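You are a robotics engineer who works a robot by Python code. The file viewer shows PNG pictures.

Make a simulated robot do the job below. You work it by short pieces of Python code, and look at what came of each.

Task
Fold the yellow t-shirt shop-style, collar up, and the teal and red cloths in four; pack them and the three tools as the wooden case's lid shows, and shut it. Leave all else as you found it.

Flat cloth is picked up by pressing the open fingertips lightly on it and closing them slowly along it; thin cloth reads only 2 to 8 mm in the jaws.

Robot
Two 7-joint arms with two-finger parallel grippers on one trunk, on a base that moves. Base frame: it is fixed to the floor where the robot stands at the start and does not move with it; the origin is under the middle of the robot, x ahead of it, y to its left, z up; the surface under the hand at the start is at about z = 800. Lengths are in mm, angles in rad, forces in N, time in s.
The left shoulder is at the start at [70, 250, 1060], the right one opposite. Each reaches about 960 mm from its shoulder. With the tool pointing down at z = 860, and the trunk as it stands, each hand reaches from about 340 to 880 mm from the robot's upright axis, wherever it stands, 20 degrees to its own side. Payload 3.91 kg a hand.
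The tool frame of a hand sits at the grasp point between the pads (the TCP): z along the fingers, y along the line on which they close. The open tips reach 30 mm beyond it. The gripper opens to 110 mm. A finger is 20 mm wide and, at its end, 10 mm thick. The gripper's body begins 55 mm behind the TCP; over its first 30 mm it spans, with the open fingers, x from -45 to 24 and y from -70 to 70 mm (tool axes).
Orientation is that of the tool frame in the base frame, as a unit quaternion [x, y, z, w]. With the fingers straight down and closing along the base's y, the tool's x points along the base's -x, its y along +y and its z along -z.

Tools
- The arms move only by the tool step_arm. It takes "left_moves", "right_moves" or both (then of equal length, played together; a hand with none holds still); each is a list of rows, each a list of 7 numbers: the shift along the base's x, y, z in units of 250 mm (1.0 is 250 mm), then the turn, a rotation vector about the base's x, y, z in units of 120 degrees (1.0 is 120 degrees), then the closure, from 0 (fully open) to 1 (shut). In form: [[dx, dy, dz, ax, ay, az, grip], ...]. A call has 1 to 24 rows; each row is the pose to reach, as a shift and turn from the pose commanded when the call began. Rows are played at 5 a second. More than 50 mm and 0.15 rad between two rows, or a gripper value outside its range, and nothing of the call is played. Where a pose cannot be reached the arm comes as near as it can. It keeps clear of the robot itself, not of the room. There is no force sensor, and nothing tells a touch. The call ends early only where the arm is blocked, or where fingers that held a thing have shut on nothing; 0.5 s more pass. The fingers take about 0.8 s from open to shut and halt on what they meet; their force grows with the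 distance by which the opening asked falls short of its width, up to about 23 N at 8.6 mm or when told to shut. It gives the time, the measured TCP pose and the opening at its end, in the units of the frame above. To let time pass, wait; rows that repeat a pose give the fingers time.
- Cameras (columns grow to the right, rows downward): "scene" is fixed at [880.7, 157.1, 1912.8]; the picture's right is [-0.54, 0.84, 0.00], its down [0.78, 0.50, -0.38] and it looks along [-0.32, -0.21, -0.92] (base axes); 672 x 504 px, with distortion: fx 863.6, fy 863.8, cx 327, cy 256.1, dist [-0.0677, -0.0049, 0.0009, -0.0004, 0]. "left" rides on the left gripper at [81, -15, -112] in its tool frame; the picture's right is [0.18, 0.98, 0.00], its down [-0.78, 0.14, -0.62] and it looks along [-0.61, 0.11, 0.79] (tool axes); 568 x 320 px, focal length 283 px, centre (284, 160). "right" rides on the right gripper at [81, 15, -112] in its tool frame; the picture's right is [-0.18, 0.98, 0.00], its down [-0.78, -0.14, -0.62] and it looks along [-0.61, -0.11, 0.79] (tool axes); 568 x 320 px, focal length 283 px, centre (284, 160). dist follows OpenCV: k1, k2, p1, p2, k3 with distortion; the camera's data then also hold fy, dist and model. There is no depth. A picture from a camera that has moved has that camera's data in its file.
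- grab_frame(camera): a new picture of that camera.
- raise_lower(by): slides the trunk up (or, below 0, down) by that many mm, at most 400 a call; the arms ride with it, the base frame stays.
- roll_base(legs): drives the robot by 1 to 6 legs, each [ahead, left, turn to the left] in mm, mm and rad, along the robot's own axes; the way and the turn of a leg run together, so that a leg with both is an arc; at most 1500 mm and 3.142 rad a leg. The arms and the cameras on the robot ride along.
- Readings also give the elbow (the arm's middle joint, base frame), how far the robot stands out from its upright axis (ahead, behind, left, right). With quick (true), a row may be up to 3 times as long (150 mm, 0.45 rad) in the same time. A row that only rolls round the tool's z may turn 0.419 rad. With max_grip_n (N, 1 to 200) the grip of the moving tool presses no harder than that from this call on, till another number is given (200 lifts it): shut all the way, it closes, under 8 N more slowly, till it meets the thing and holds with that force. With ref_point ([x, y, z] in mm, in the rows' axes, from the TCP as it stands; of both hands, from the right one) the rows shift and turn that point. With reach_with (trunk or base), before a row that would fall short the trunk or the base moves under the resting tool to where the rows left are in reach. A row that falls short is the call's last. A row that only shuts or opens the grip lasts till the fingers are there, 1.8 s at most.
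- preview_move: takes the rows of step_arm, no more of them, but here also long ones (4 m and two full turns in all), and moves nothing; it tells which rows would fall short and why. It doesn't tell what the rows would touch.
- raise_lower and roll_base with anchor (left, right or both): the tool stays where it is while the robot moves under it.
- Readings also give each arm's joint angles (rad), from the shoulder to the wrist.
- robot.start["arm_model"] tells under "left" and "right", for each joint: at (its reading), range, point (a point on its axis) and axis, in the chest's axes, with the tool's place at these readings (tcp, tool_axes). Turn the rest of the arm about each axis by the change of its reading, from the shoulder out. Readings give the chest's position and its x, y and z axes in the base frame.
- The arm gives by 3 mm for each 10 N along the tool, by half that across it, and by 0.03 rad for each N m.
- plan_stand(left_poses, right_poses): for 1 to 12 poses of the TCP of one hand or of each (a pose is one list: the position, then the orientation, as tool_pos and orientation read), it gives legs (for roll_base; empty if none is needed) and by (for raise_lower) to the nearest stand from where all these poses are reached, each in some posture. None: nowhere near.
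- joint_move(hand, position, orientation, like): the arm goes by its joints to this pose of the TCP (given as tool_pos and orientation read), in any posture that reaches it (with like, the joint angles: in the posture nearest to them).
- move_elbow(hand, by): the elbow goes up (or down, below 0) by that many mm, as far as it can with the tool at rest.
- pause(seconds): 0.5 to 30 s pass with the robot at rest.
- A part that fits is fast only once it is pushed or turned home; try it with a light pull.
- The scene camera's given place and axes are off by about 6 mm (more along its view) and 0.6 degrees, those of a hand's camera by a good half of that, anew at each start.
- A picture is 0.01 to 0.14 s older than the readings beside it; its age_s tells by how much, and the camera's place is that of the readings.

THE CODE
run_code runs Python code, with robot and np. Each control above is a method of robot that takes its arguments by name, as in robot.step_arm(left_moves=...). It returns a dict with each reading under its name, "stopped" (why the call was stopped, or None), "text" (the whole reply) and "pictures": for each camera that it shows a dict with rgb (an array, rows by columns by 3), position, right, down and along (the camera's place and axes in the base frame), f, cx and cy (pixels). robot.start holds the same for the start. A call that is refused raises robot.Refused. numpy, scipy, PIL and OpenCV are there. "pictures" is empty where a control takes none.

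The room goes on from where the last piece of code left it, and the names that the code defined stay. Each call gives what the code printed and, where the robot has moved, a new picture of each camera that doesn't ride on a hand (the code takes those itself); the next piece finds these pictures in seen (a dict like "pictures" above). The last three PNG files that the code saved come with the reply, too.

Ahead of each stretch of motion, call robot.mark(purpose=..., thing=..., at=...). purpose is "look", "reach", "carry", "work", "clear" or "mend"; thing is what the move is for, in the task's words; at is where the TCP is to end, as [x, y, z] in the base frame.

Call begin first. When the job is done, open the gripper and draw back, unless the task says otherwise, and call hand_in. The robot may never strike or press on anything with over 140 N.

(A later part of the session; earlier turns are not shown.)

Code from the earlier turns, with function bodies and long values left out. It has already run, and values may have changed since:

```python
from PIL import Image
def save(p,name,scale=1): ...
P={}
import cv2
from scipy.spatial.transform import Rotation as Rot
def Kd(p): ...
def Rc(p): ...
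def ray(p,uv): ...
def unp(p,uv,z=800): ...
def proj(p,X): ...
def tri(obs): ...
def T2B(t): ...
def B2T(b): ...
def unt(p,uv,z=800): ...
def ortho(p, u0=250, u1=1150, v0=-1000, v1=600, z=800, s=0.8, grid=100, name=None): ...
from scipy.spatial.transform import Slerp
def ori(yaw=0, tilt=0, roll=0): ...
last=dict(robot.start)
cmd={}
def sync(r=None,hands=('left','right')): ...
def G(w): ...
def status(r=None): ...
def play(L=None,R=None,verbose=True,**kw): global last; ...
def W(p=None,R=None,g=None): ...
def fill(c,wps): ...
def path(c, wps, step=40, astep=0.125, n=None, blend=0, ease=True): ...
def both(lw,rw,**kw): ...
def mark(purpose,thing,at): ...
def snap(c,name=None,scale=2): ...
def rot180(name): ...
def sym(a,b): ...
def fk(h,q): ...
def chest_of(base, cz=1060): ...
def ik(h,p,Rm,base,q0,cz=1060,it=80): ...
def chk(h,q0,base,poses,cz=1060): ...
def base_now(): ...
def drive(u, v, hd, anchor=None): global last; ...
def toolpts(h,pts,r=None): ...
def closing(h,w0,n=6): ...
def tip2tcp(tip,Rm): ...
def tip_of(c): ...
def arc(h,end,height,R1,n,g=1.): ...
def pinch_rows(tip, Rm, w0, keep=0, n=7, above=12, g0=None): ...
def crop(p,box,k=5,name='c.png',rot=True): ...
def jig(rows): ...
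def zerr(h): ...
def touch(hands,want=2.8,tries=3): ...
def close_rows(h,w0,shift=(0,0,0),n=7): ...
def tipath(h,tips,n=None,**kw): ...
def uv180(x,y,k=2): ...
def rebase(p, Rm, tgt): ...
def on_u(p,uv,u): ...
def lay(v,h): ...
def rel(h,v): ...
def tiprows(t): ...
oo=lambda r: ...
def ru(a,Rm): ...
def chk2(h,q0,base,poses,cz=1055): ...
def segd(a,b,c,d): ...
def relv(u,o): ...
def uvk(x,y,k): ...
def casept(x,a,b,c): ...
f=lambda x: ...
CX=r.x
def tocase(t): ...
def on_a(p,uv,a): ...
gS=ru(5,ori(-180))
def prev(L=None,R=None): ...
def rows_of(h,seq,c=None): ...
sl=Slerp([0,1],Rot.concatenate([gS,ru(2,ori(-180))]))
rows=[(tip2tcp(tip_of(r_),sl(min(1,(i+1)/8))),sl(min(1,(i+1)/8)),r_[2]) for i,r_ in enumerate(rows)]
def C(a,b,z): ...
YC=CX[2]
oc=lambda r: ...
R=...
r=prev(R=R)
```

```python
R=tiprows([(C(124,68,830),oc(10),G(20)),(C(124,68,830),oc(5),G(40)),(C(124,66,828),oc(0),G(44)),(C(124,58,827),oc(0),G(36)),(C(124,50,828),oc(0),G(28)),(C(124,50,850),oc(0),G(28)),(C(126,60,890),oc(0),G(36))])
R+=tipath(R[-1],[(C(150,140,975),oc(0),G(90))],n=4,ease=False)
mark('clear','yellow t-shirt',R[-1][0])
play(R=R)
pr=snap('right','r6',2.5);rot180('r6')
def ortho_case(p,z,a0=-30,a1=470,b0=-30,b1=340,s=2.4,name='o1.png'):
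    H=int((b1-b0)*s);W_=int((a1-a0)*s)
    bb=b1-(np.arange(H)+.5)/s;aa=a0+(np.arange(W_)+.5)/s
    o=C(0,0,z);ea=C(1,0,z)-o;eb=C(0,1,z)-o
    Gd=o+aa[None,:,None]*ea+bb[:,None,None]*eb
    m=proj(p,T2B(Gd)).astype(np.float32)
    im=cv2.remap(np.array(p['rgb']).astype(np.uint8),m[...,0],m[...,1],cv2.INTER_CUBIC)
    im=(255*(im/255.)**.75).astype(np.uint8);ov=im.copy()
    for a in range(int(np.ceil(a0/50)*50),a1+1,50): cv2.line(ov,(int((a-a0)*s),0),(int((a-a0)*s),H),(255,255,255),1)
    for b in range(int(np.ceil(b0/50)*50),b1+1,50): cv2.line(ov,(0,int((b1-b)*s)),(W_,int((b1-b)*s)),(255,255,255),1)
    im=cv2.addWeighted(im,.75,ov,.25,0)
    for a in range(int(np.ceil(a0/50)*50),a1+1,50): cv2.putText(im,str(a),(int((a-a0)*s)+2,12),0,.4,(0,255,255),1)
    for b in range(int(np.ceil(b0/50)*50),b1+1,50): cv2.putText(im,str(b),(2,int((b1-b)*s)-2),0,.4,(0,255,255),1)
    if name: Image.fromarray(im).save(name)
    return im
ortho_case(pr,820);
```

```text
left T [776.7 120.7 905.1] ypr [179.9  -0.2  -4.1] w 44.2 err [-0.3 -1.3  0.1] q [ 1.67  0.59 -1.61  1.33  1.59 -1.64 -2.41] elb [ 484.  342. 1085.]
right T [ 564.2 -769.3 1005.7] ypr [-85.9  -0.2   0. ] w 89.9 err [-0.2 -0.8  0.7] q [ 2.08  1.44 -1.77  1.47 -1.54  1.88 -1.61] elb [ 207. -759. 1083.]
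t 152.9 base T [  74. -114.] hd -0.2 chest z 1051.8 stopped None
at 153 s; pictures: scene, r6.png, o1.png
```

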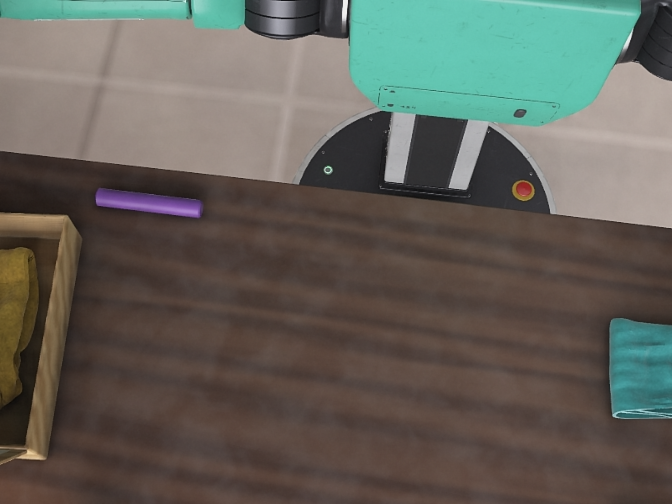

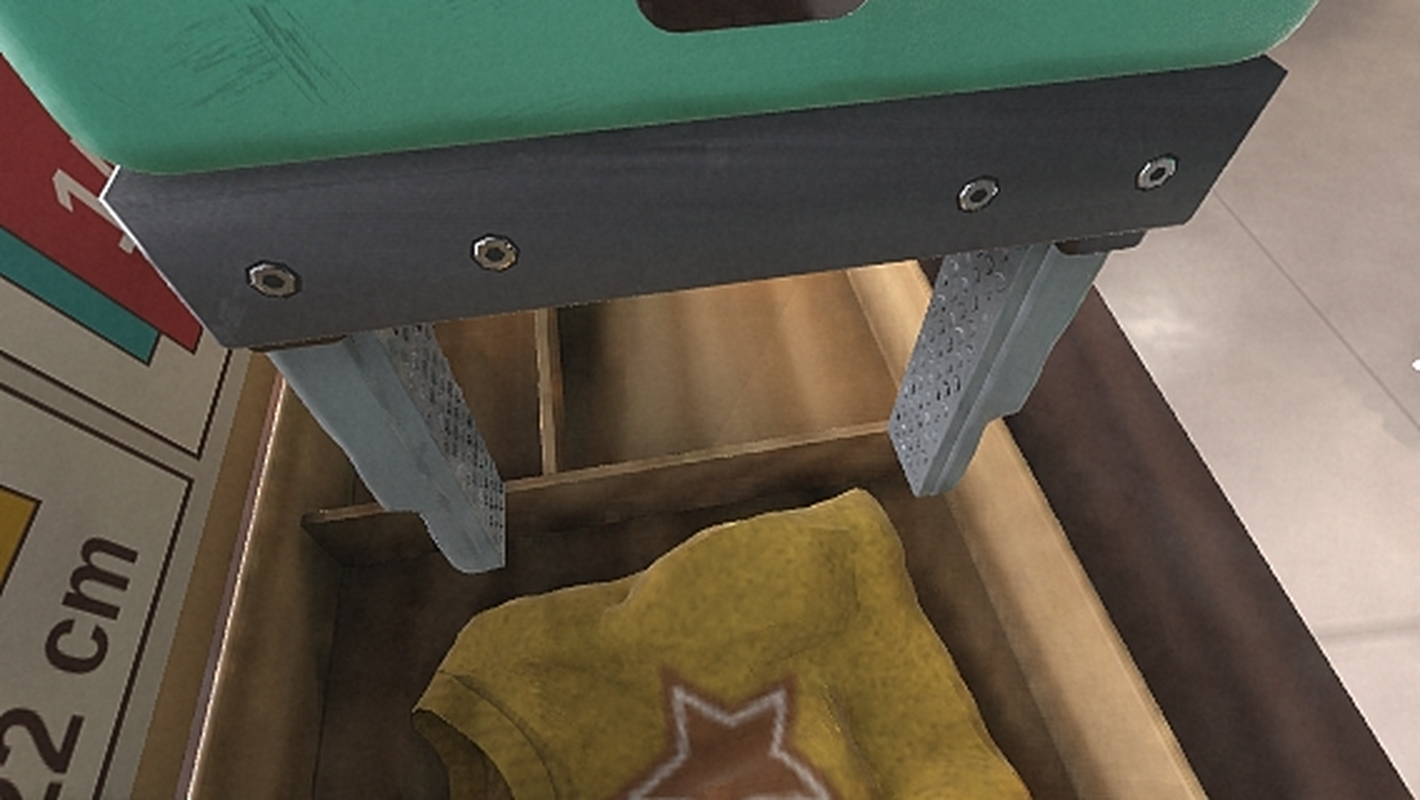

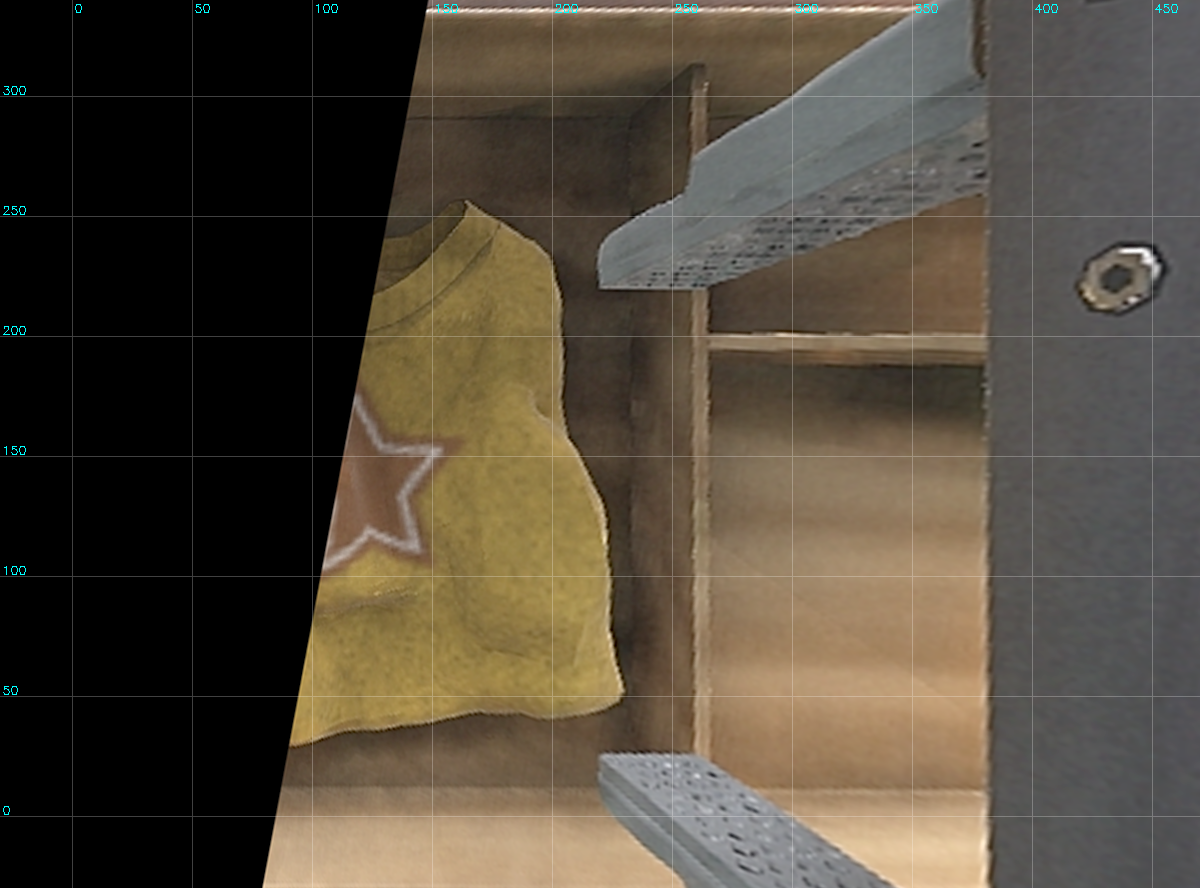

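```python
R=tipath('right',[(C(35,150,1000),oc(0),G(90))],step=40)
mark('reach','teal cloth',R[-1][0])
play(R=R)
pr=snap('right','r8',2.5);rot180('r8')
ortho_case(pr,822,a1=300,s=3);
crop(seen['scene'],(0,200,100,470),4,'c.png',False)
```

```text
left T [776.9 120.4 905.2] ypr [179.9  -0.2  -4.1] w 44.2 err [-0.1 -1.6  0.2] q [ 1.67  0.59 -1.61  1.32  1.59 -1.64 -2.41] elb [ 484.  342. 1085.]
right T [ 564.4 -654.3 1030.1] ypr [-85.9  -0.    0. ] w 89.9 err [-1.1 -1.2  0.1] q [ 2.06  1.39 -1.69  1.72 -1.43  1.92 -1.29] elb [ 227. -754. 1094.]
t 154.0 base T [  74. -114.] hd -0.2 chest z 1051.8 stopped None
at 154 s; pictures: scene, r8.png, o1.png, c.png
```

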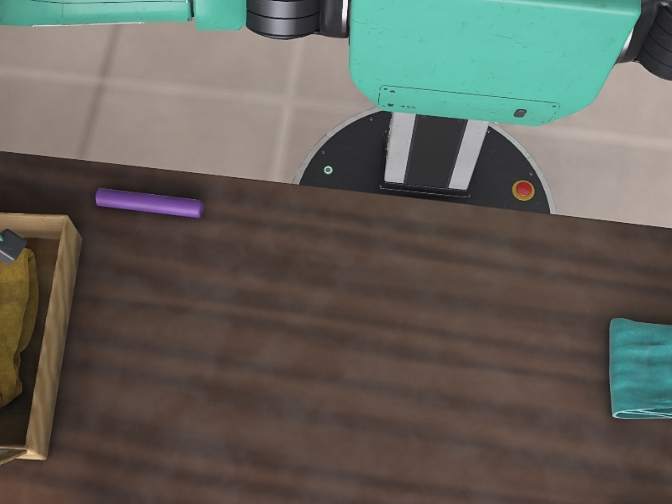

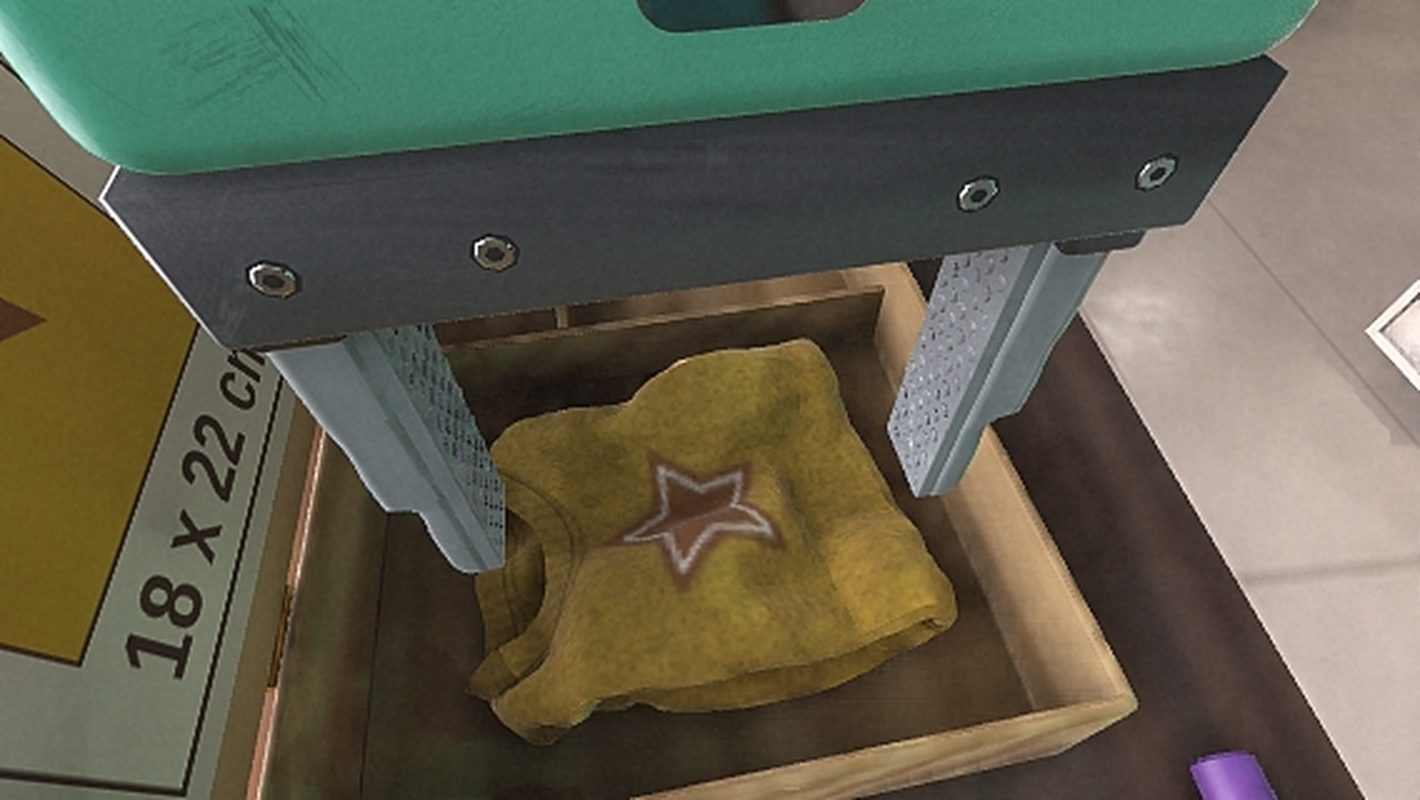

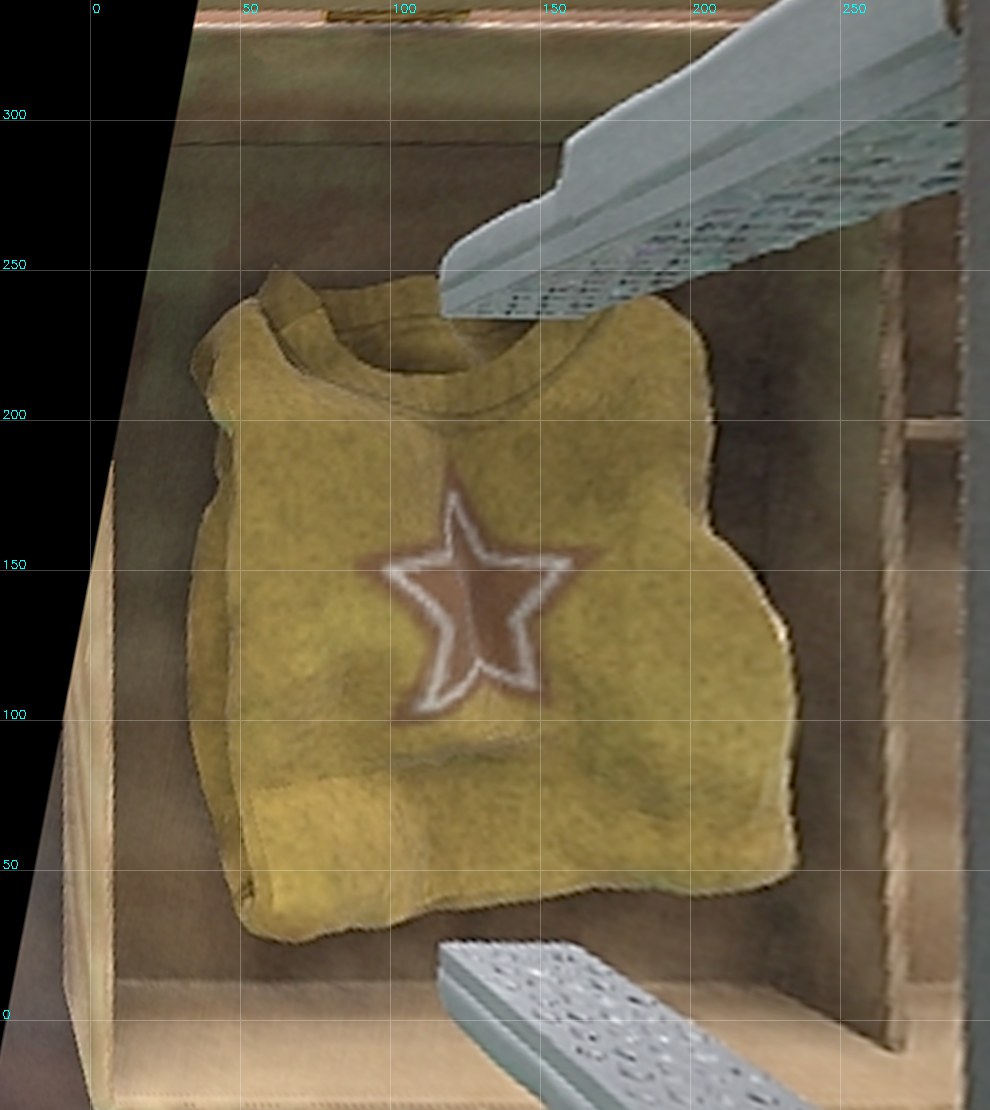

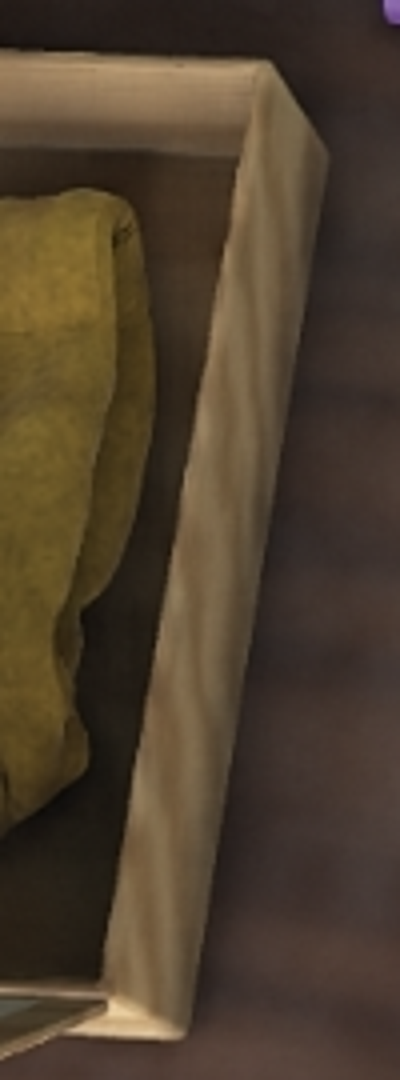

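```python
def ortho_raw(p,z,a0,a1,b0,b1,s):
    H=int((b1-b0)*s);W_=int((a1-a0)*s)
    bb=b1-(np.arange(H)+.5)/s;aa=a0+(np.arange(W_)+.5)/s
    o=C(0,0,z);ea=C(1,0,z)-o;eb=C(0,1,z)-o
    m=proj(p,T2B(o+aa[None,:,None]*ea+bb[:,None,None]*eb)).astype(np.float32)
    return cv2.remap(p['rgb'].astype(np.float32).mean(2),m[...,0],m[...,1],cv2.INTER_CUBIC)
def sweep(p1,p2,a0,a1,b0,b1,zs=np.arange(800,885,1.5),s=1.5,sig=9):
    sc=[]
    for z in zs:
        A=ortho_raw(p1,z,a0,a1,b0,b1,s);B=ortho_raw(p2,z,a0,a1,b0,b1,s)
        A=cv2.GaussianBlur(A,(0,0),1.2)-cv2.GaussianBlur(A,(0,0),5);B=cv2.GaussianBlur(B,(0,0),1.2)-cv2.GaussianBlur(B,(0,0),5)
        g=lambda x: cv2.GaussianBlur(x,(0,0),sig)
        sc.append(g(A*B)/np.sqrt(g(A*A)*g(B*B)+1e-6))
    sc=np.array(sc);return zs[sc.argmax(0)],sc.max(0)
zz,q=sweep(P['r6'],P['r8'],100,260,10,290)
for i in range(0,zz.shape[0],22):
    print('b',int(290-i/1.5),' '.join('%4d'%(zz[i,j]-800) if q[i,j]>.45 else '   .' for j in range(0,zz.shape[1],15)))
im=Image.fromarray((255*(P['r8']['rgb']/255.)**.65).astype(np.uint8)).rotate(180).crop((170,120,400,310)).resize((1380,1140),Image.BICUBIC);im.save('c.png')
```

```text
b 290    .    .    .    .    .    .    .    .   64   58    .    .    .    .    .    .
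b 275    .   70   69    .    .    .    .   70    .    .    .    .    .    .    .    .
b 260    .    .    .    .    .    .    .    .    .    .    .    .    .    .    .    .
b 246    .    .    .    .    .    .    .    .    .    .    .    .    .    .    .    .
b 231    .    .    .    .   25   24    .   24   28   30   31    .    .    .    .    .
b 216    .    .    .   76   27   28   28    .   34   31   31    .    .    .    .    .
b 202    .    .    .    .   30   31   34   39   36   34   34   34    .   46   45   43
b 187    .    .    .    .   33   36   37    .    .   31   31   31    .   28   43   43
b 172    .   28   30   30   31   34   36   42    .   30   30   30    .   45   43   43
b 158    .    .   31   31   37   39   39   51    .   48   49   49    .   46   43   43
b 143    .    .    .   36   37   39   51   52   52   52   54   55    .   45   43   45
b 128   45   45   40   36   36   37   51   54   57   55   55   55   52   45   43   45
b 114   42   43   42   37   34   34   51   55   57   57   55   55   54   46   45   45
b 99   42   43   42   36   33   34   36   54   57   54   52   52   51   46   45   45
b 84    .    .   24   24   25   28   34    .   52   52   49   49   48   45   45   45
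b 70   28   27   24   24   25   28   33   37   43   49   46   45   45   45   45   45
b 55   30   28   27   27   27   27   57   36   42   45   42   42   42   42   45   45
b 40   24   22   21   18   13   13   19   19   18   34   31   27    .    .   45   45
b 26   22   18    .    0    0    0    .    .   45   42   22    9    0    .    .    .
b 11   21   21    .   13    .    .    .    .   43   22   21   22    .    .    .    .
at 154 s; pictures: c.png
```

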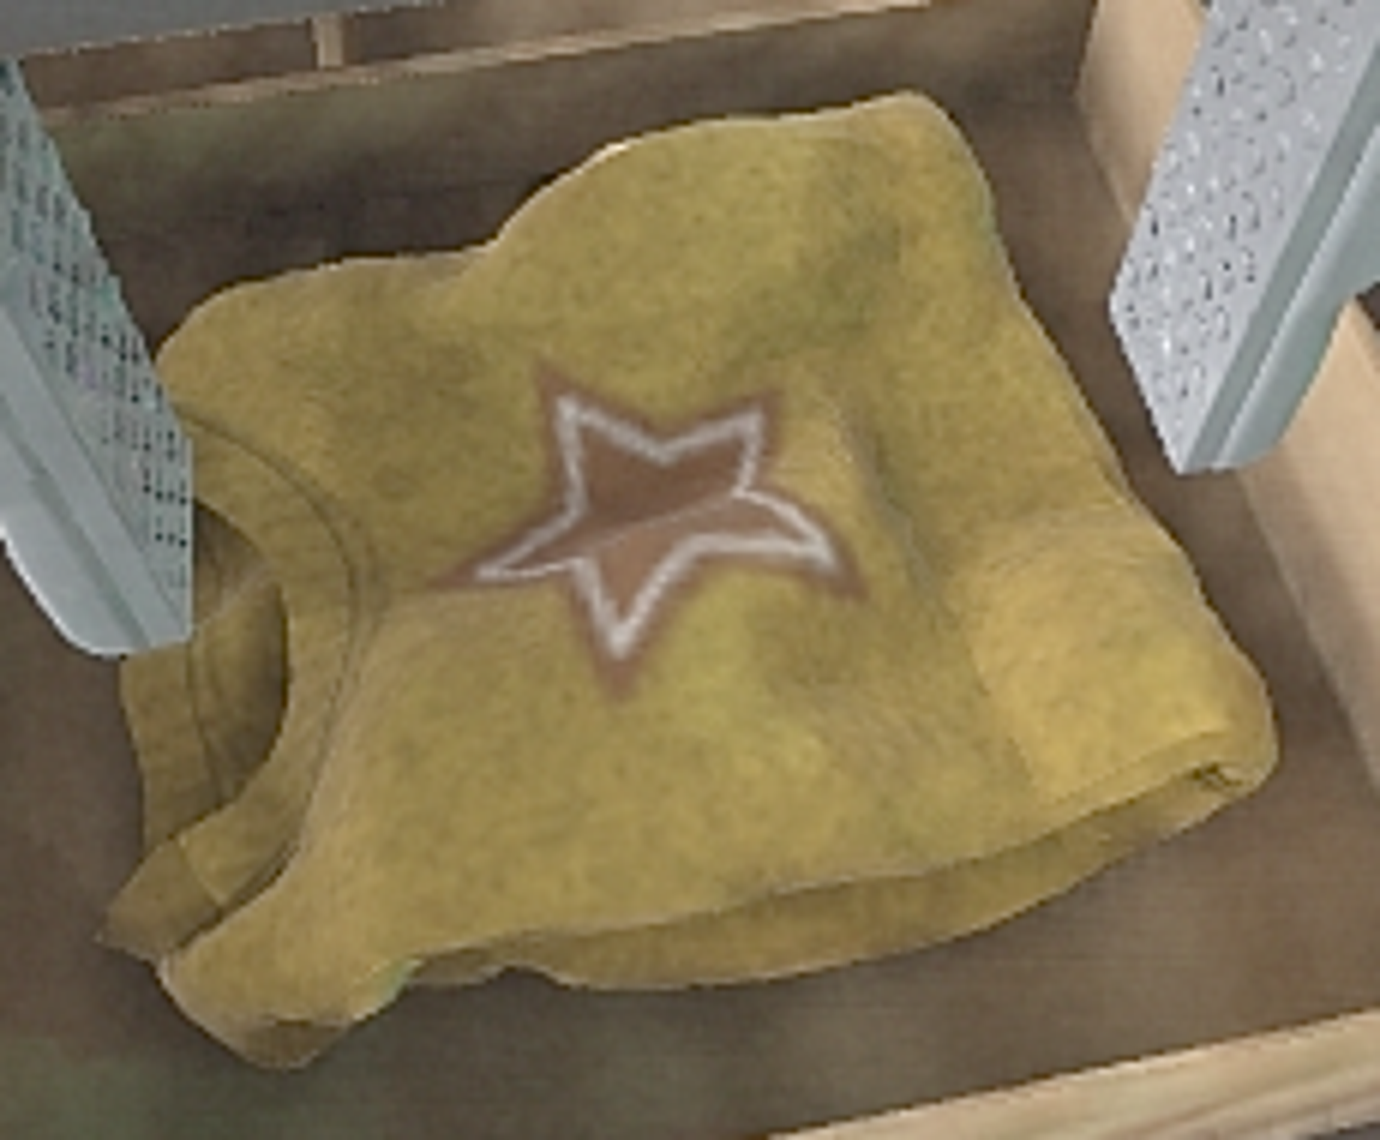

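```python
gT=ru(6,ori(0))
R=path('right',[([530,-60,960],ori(-15),G(52)),([519,122,890],gT,G(52))],step=47,astep=.14,blend=40)
print(len(R));r=prev(R=R)
if 'every row is in reach' in r['text']:
    mark('reach','teal cloth',R[-1][0])
    play(R=R)
    pl=snap('left','l4');pr=snap('right','r6');rot180('l4');rot180('r6')
    a=ortho(pl,u0=640,u1=920,v0=0,v1=280,z=805,s=2.3,grid=50);b=ortho(pr,u0=400,u1=680,v0=0,v1=280,z=810,s=2.3,grid=50)
    Image.fromarray(np.hstack([a,b])).save('o1.png')
```

```text
18
every row is in reach
left T [776.8 122.4 904.4] ypr [179.9  -0.2  -4. ] w 44.2 err [-0.2  0.4 -0.6] q [ 1.67  0.59 -1.61  1.33  1.59 -1.64 -2.41] elb [ 484.  342. 1085.]
right T [519.1 120.5 890.6] ypr [-0.1  0.1  6.2] w 52.6 err [ 0.1 -1.5  0.6] q [ 1.74 -0.19 -1.66  1.48 -1.41  1.36 -1.48] elb [ 527. -270. 1117.]
t 158.8 base T [  74. -114.] hd -0.2 chest z 1052.0 stopped None
at 159 s; pictures: scene, l4.png, r6.png, o1.png
```

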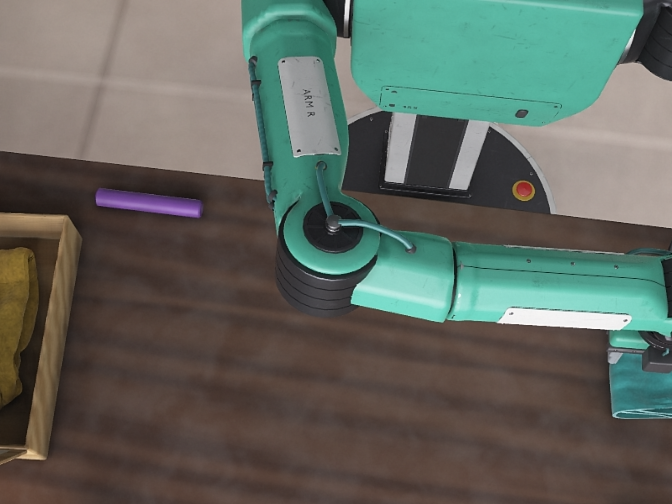

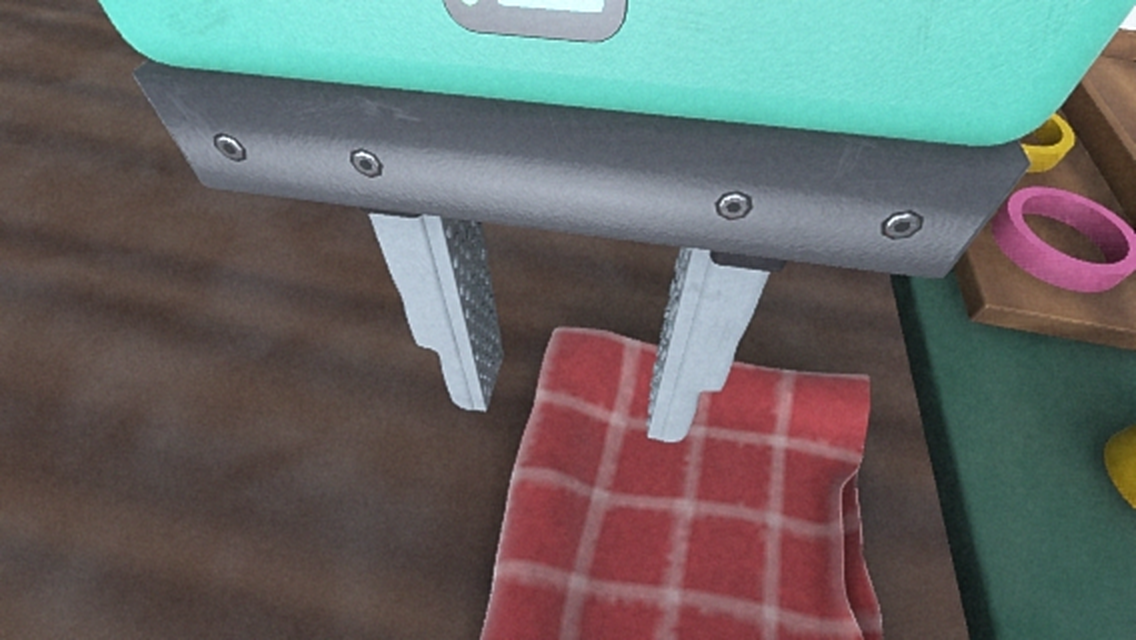

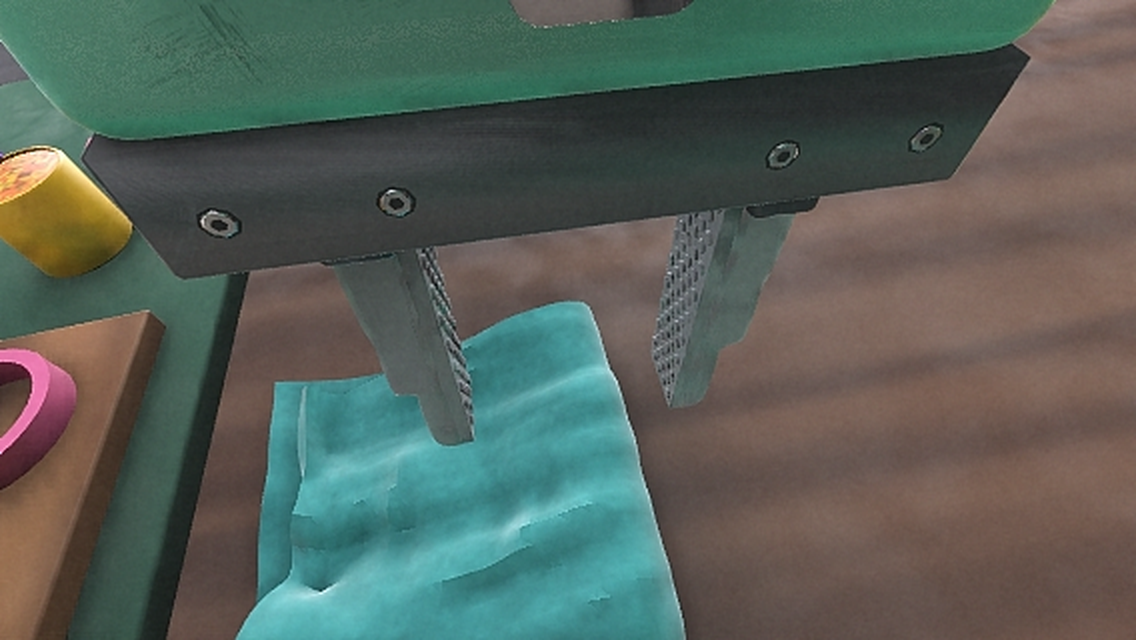

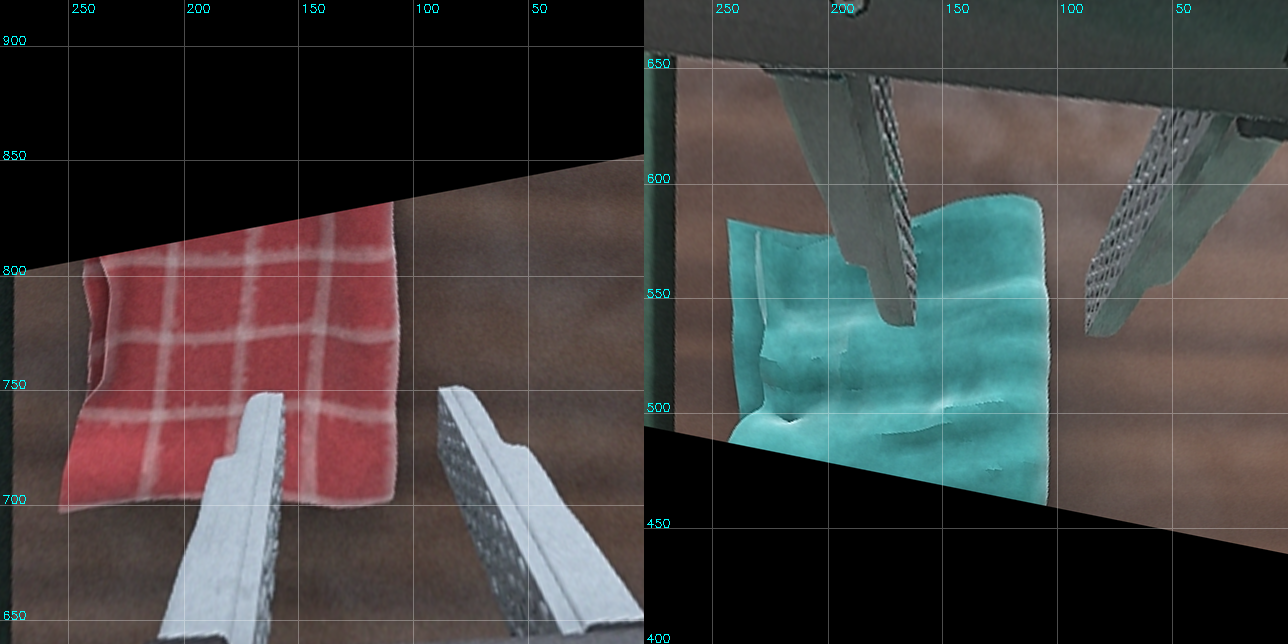

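```python
gR=ru(3.5,ori(-180))
mark('reach','teal and red cloths',tip2tcp([520,125,800],gT))
L=tiprows([([777,124,z],gR,G(42)) for z in (840,815,804,798)]);R=tiprows([([520,125,z],gT,G(50)) for z in (835,818,807,800)])
play(L,R,verbose=False);touch(['left','right'])
mark('work','teal and red cloths',tip2tcp([520,138,800],gT))
def close_tilt(h,w0,shift,R1,n=8):
    rows=close_rows(h,w0,shift,n=n);sl=Slerp([0,1],Rot.concatenate([cmd[h][1],R1]))
    return [(tip2tcp(tip_of(r_),sl(min(1,(i+1)/n))),sl(min(1,(i+1)/n)),r_[2]) for i,r_ in enumerate(rows)]
play(close_tilt('left',42,(0,12,0),ru(2,ori(-180))),close_tilt('right',50,(0,13,0),ru(3,ori(0))))
pl=snap('left','l4');pr=snap('right','r6');rot180('l4');rot180('r6')
```

```text
touch {'left': (829.2, np.float64(2.7)), 'right': (833.4, np.float64(3.6))}
left T [776.6 133.  829.5] ypr [-180.    -0.3   -2.2] w 10.1 err [-0.4 -2.   3. ] q [ 1.56  0.62 -1.63  1.33  1.54 -1.52 -2.43] elb [ 479.  350. 1047.]
right T [519.3 134.5 836.2] ypr [-0.1  0.3  3.3] w 10.6 err [-0.7 -1.9  6.2] q [ 1.67 -0.26 -1.74  1.4  -1.45  1.34 -1.49] elb [ 522. -243. 1088.]
t 162.7 base T [  74. -115.] hd -0.2 chest z 1052.6 stopped None
at 163 s; pictures: scene, l4.png, r6.png
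```

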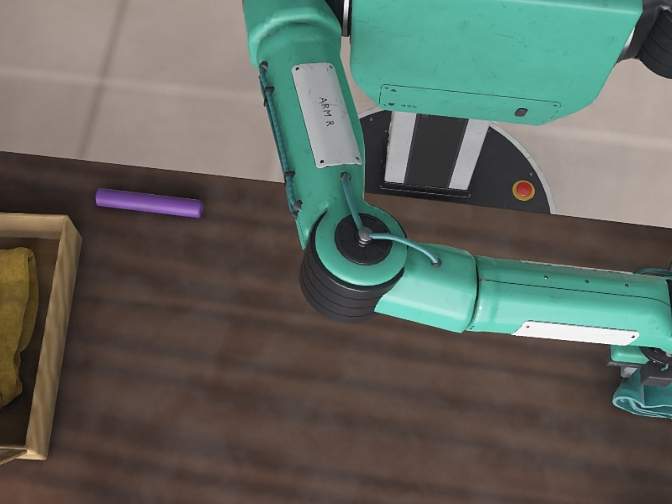

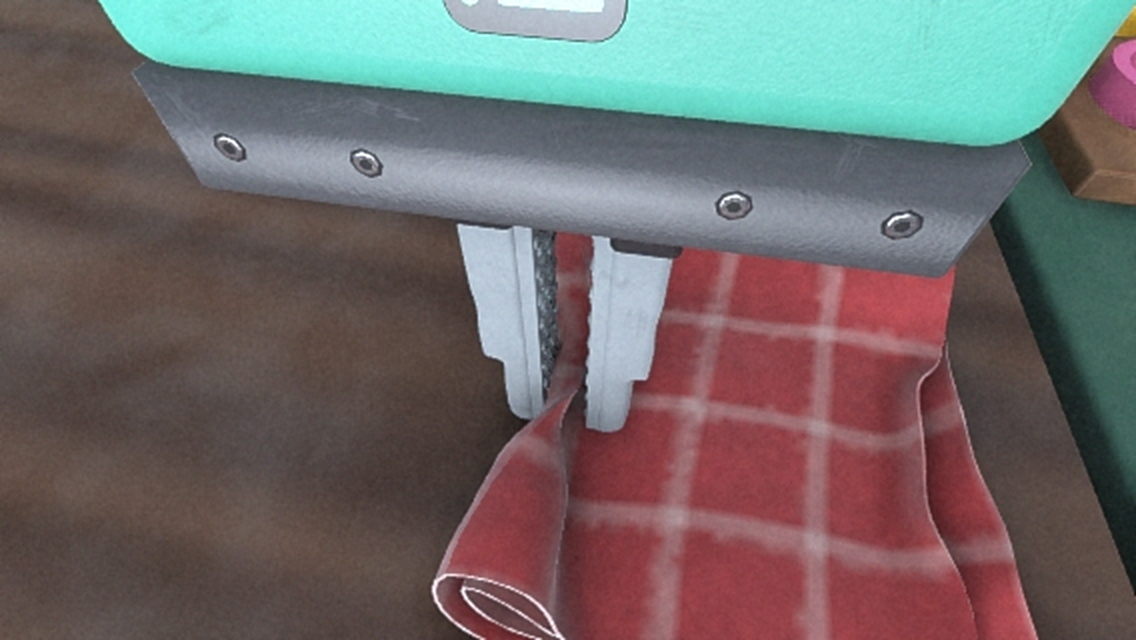

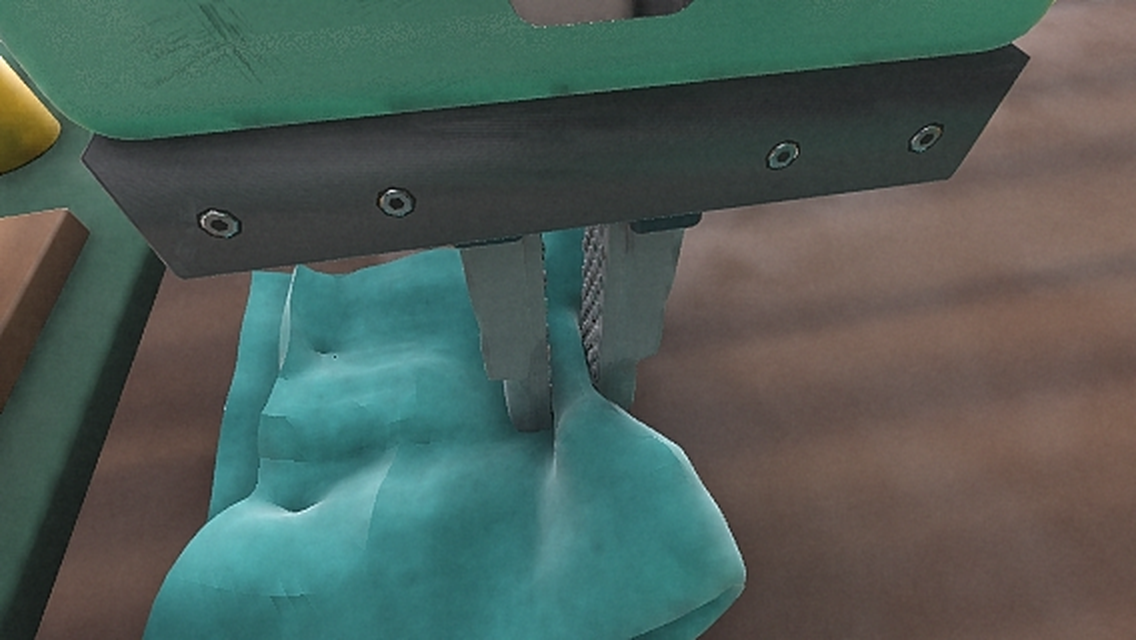

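```python
tgt=(75,-800,0)
oR=ori(YC);oL=ori(-180+YC)
chk2('left',last['left_joint angles'],tgt,[([540,-700,1080],oL),(C(428,98,1000),ru(-20,oL)),(C(300,98,860),ru(-15,oL))]);
chk2('right',last['right_joint angles'],tgt,[([540,-1040,1080],oR),(C(428,98,1000),ru(-20,oR)),(C(300,98,860),ru(-15,oR))]);
pL,o1=rebase([560,-690,1080],oL,tgt);pR,o2=rebase(C(400,98,1080),oR,tgt)
L,R=both([([775,150,900],ori(-180)),([770,150,990],),(pL,o1)],[([520,150,900],ori(0)),([520,130,1000],),(pR,o2)],step=36,blend=30)
print(len(L));r=prev(L,R)
if 'every row is in reach' in r['text']:
    mark('carry','teal and red cloths',C(400,98,1080))
    play(L,R)
    sc=snap('scene','sa')
    pl=snap('left','l4');pr=snap('right','r6');rot180('l4');rot180('r6')
```

```text
left [ 540 -700 1080] q [ 1.91  0.58 -1.38  1.93  1.98 -1.81 -1.63] err 0 0.0 elb [ 472. -348. 1175.] wr [ 540. -700. 1270.]
left [  544. -1049.  1000.] q [ 1.76 -0.12 -1.45  1.46  1.74 -1.34 -1.47] err 0 0.0 elb [ 535. -616. 1132.] wr [ 544. -984. 1179.]
left [ 534. -921.  860.] q [ 1.61  0.17 -1.64  1.82  1.57 -1.24 -1.41] err 0 0.0 elb [ 545. -503. 1070.] wr [ 534. -872. 1044.]
right [  540 -1040  1080] q [ 2.02  0.93 -1.52  2.01 -1.13  1.82 -2.07] err 0 0.0 elb [  377. -1357.  1170.] wr [  540. -1040.  1270.]
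right [  544. -1049.  1000.] q [ 1.96  0.82 -1.69  2.09 -1.36  1.92 -1.98] err 0 0.0 elb [  412. -1330.  1164.] wr [ 544. -984. 1179.]
right [ 534. -921.  860.] q [ 1.73  0.53 -1.78  2.08 -1.52  1.65 -1.69] err 0 0.0 elb [  498. -1235.  1109.] wr [ 534. -872. 1044.]
19
every row is in reach
left T [ 559.6   -7.7 1079.8] ypr [-1.761e+02 -1.000e-01 -1.000e-01] w 9.1 err [ 0.  -1.3 -0.2] q [ 1.94  0.58 -1.43  1.88  1.98 -1.8  -1.71] elb [ 461.  340. 1182.]
right T [ 539.5 -338.3 1080. ] ypr [ 3.9  0.2 -0.2] w 10.1 err [-0.7 -1.   0. ] q [ 2.    0.88 -1.47  2.   -1.14  1.84 -2.01] elb [ 389. -661. 1167.]
t 171.0 base T [  74. -114.] hd -0.2 chest z 1052.9 stopped None
at 172 s; pictures: scene, sa.png, l4.png, r6.png
```

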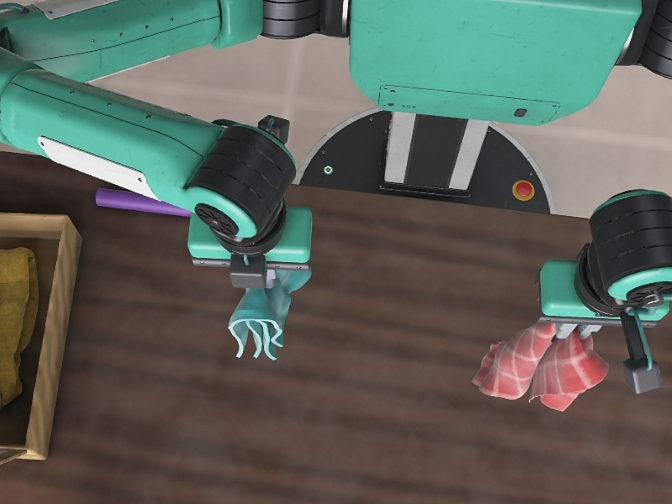

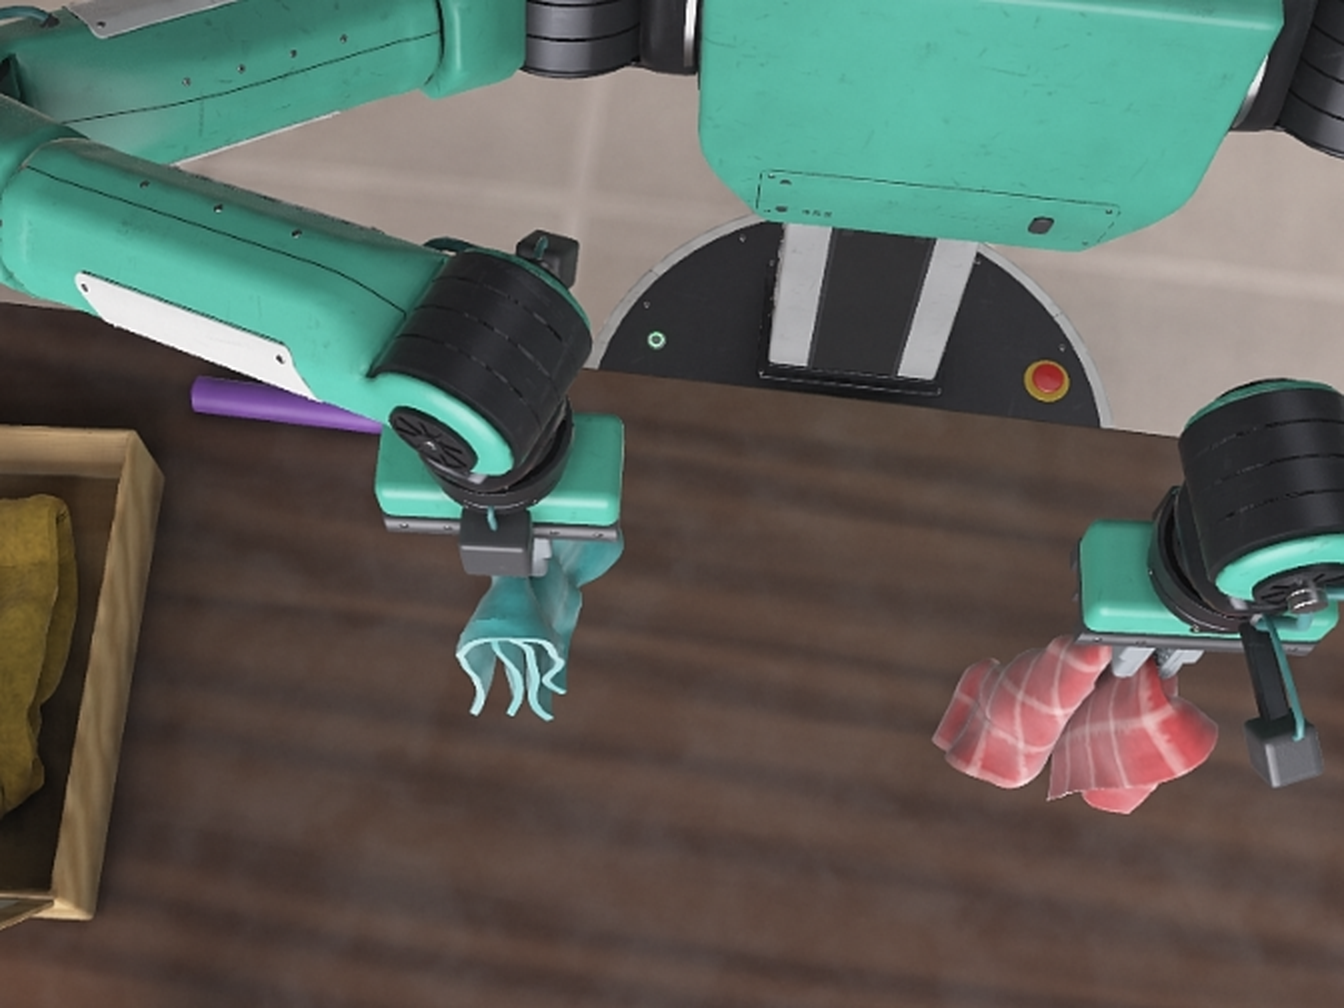

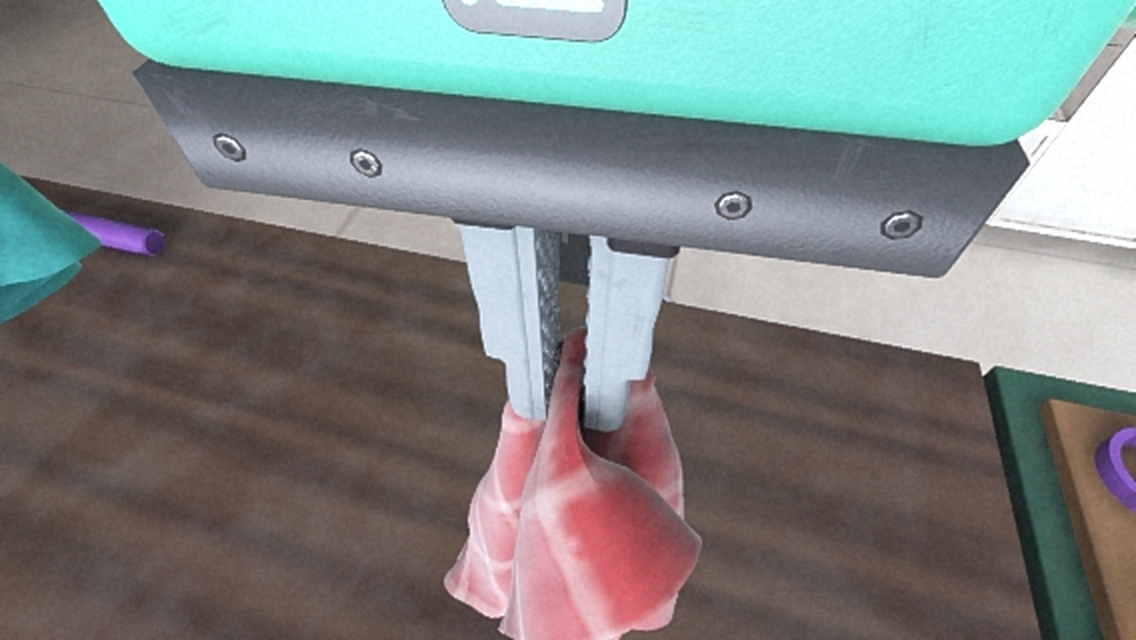

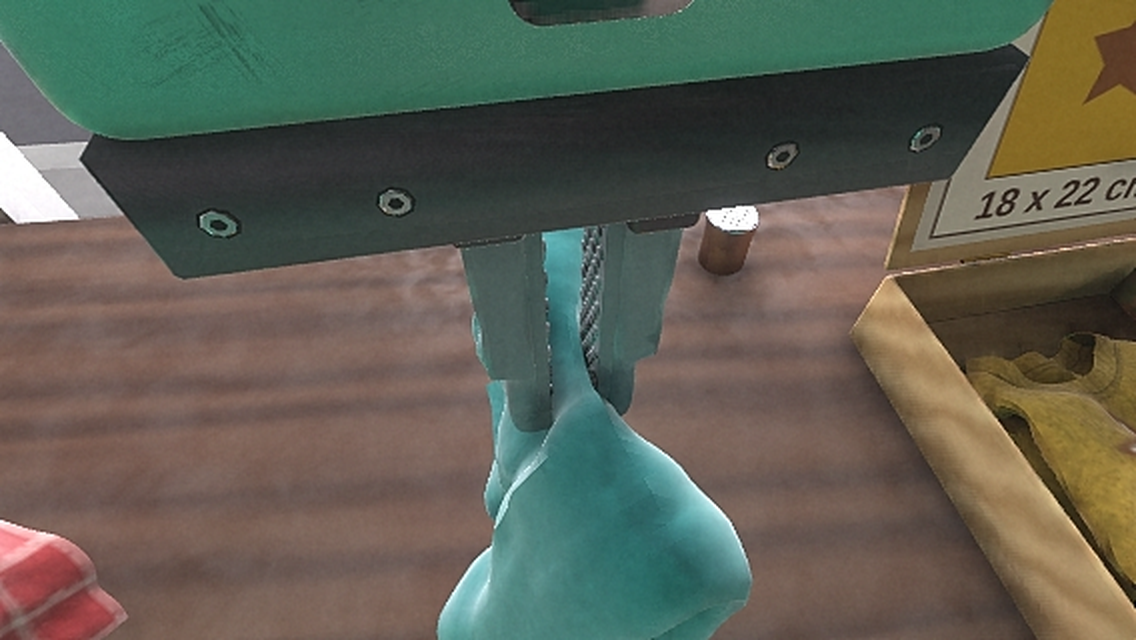

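```python
print('counter foot',unt(P['r7'],[uv180(1020,205),uv180(850,222)],0).round(0))
mark('carry','teal and red cloths',C(400,98,1080))
drive(*tgt)
pl=snap('left','l4');pr=snap('right','r6');rot180('l4');rot180('r6')
ortho_case(pr,845,name='o1.png');
```

```text
counter foot [[-2217. -3273.     0.]
 [-1164. -3335.     0.]]
left T [ 563.2 -690.8 1079.9] ypr [-1.759e+02 -2.000e-01  1.000e-01] w 9.1 err [0. 0. 0.] q [ 1.94  0.59 -1.43  1.88  1.98 -1.8  -1.72] elb [ 464. -344. 1181.]
right T [  544.7 -1022.1  1080.3] ypr [ 4.5  0.1 -0.1] w 10.1 err [0. 0. 0.] q [ 2.    0.88 -1.47  2.   -1.14  1.84 -2.02] elb [  394. -1347.  1166.]
t 176.3 base T [  73. -799.] hd 0.4 chest z 1052.6 stopped None
at 177 s; pictures: scene, l4.png, r6.png, o1.png
```

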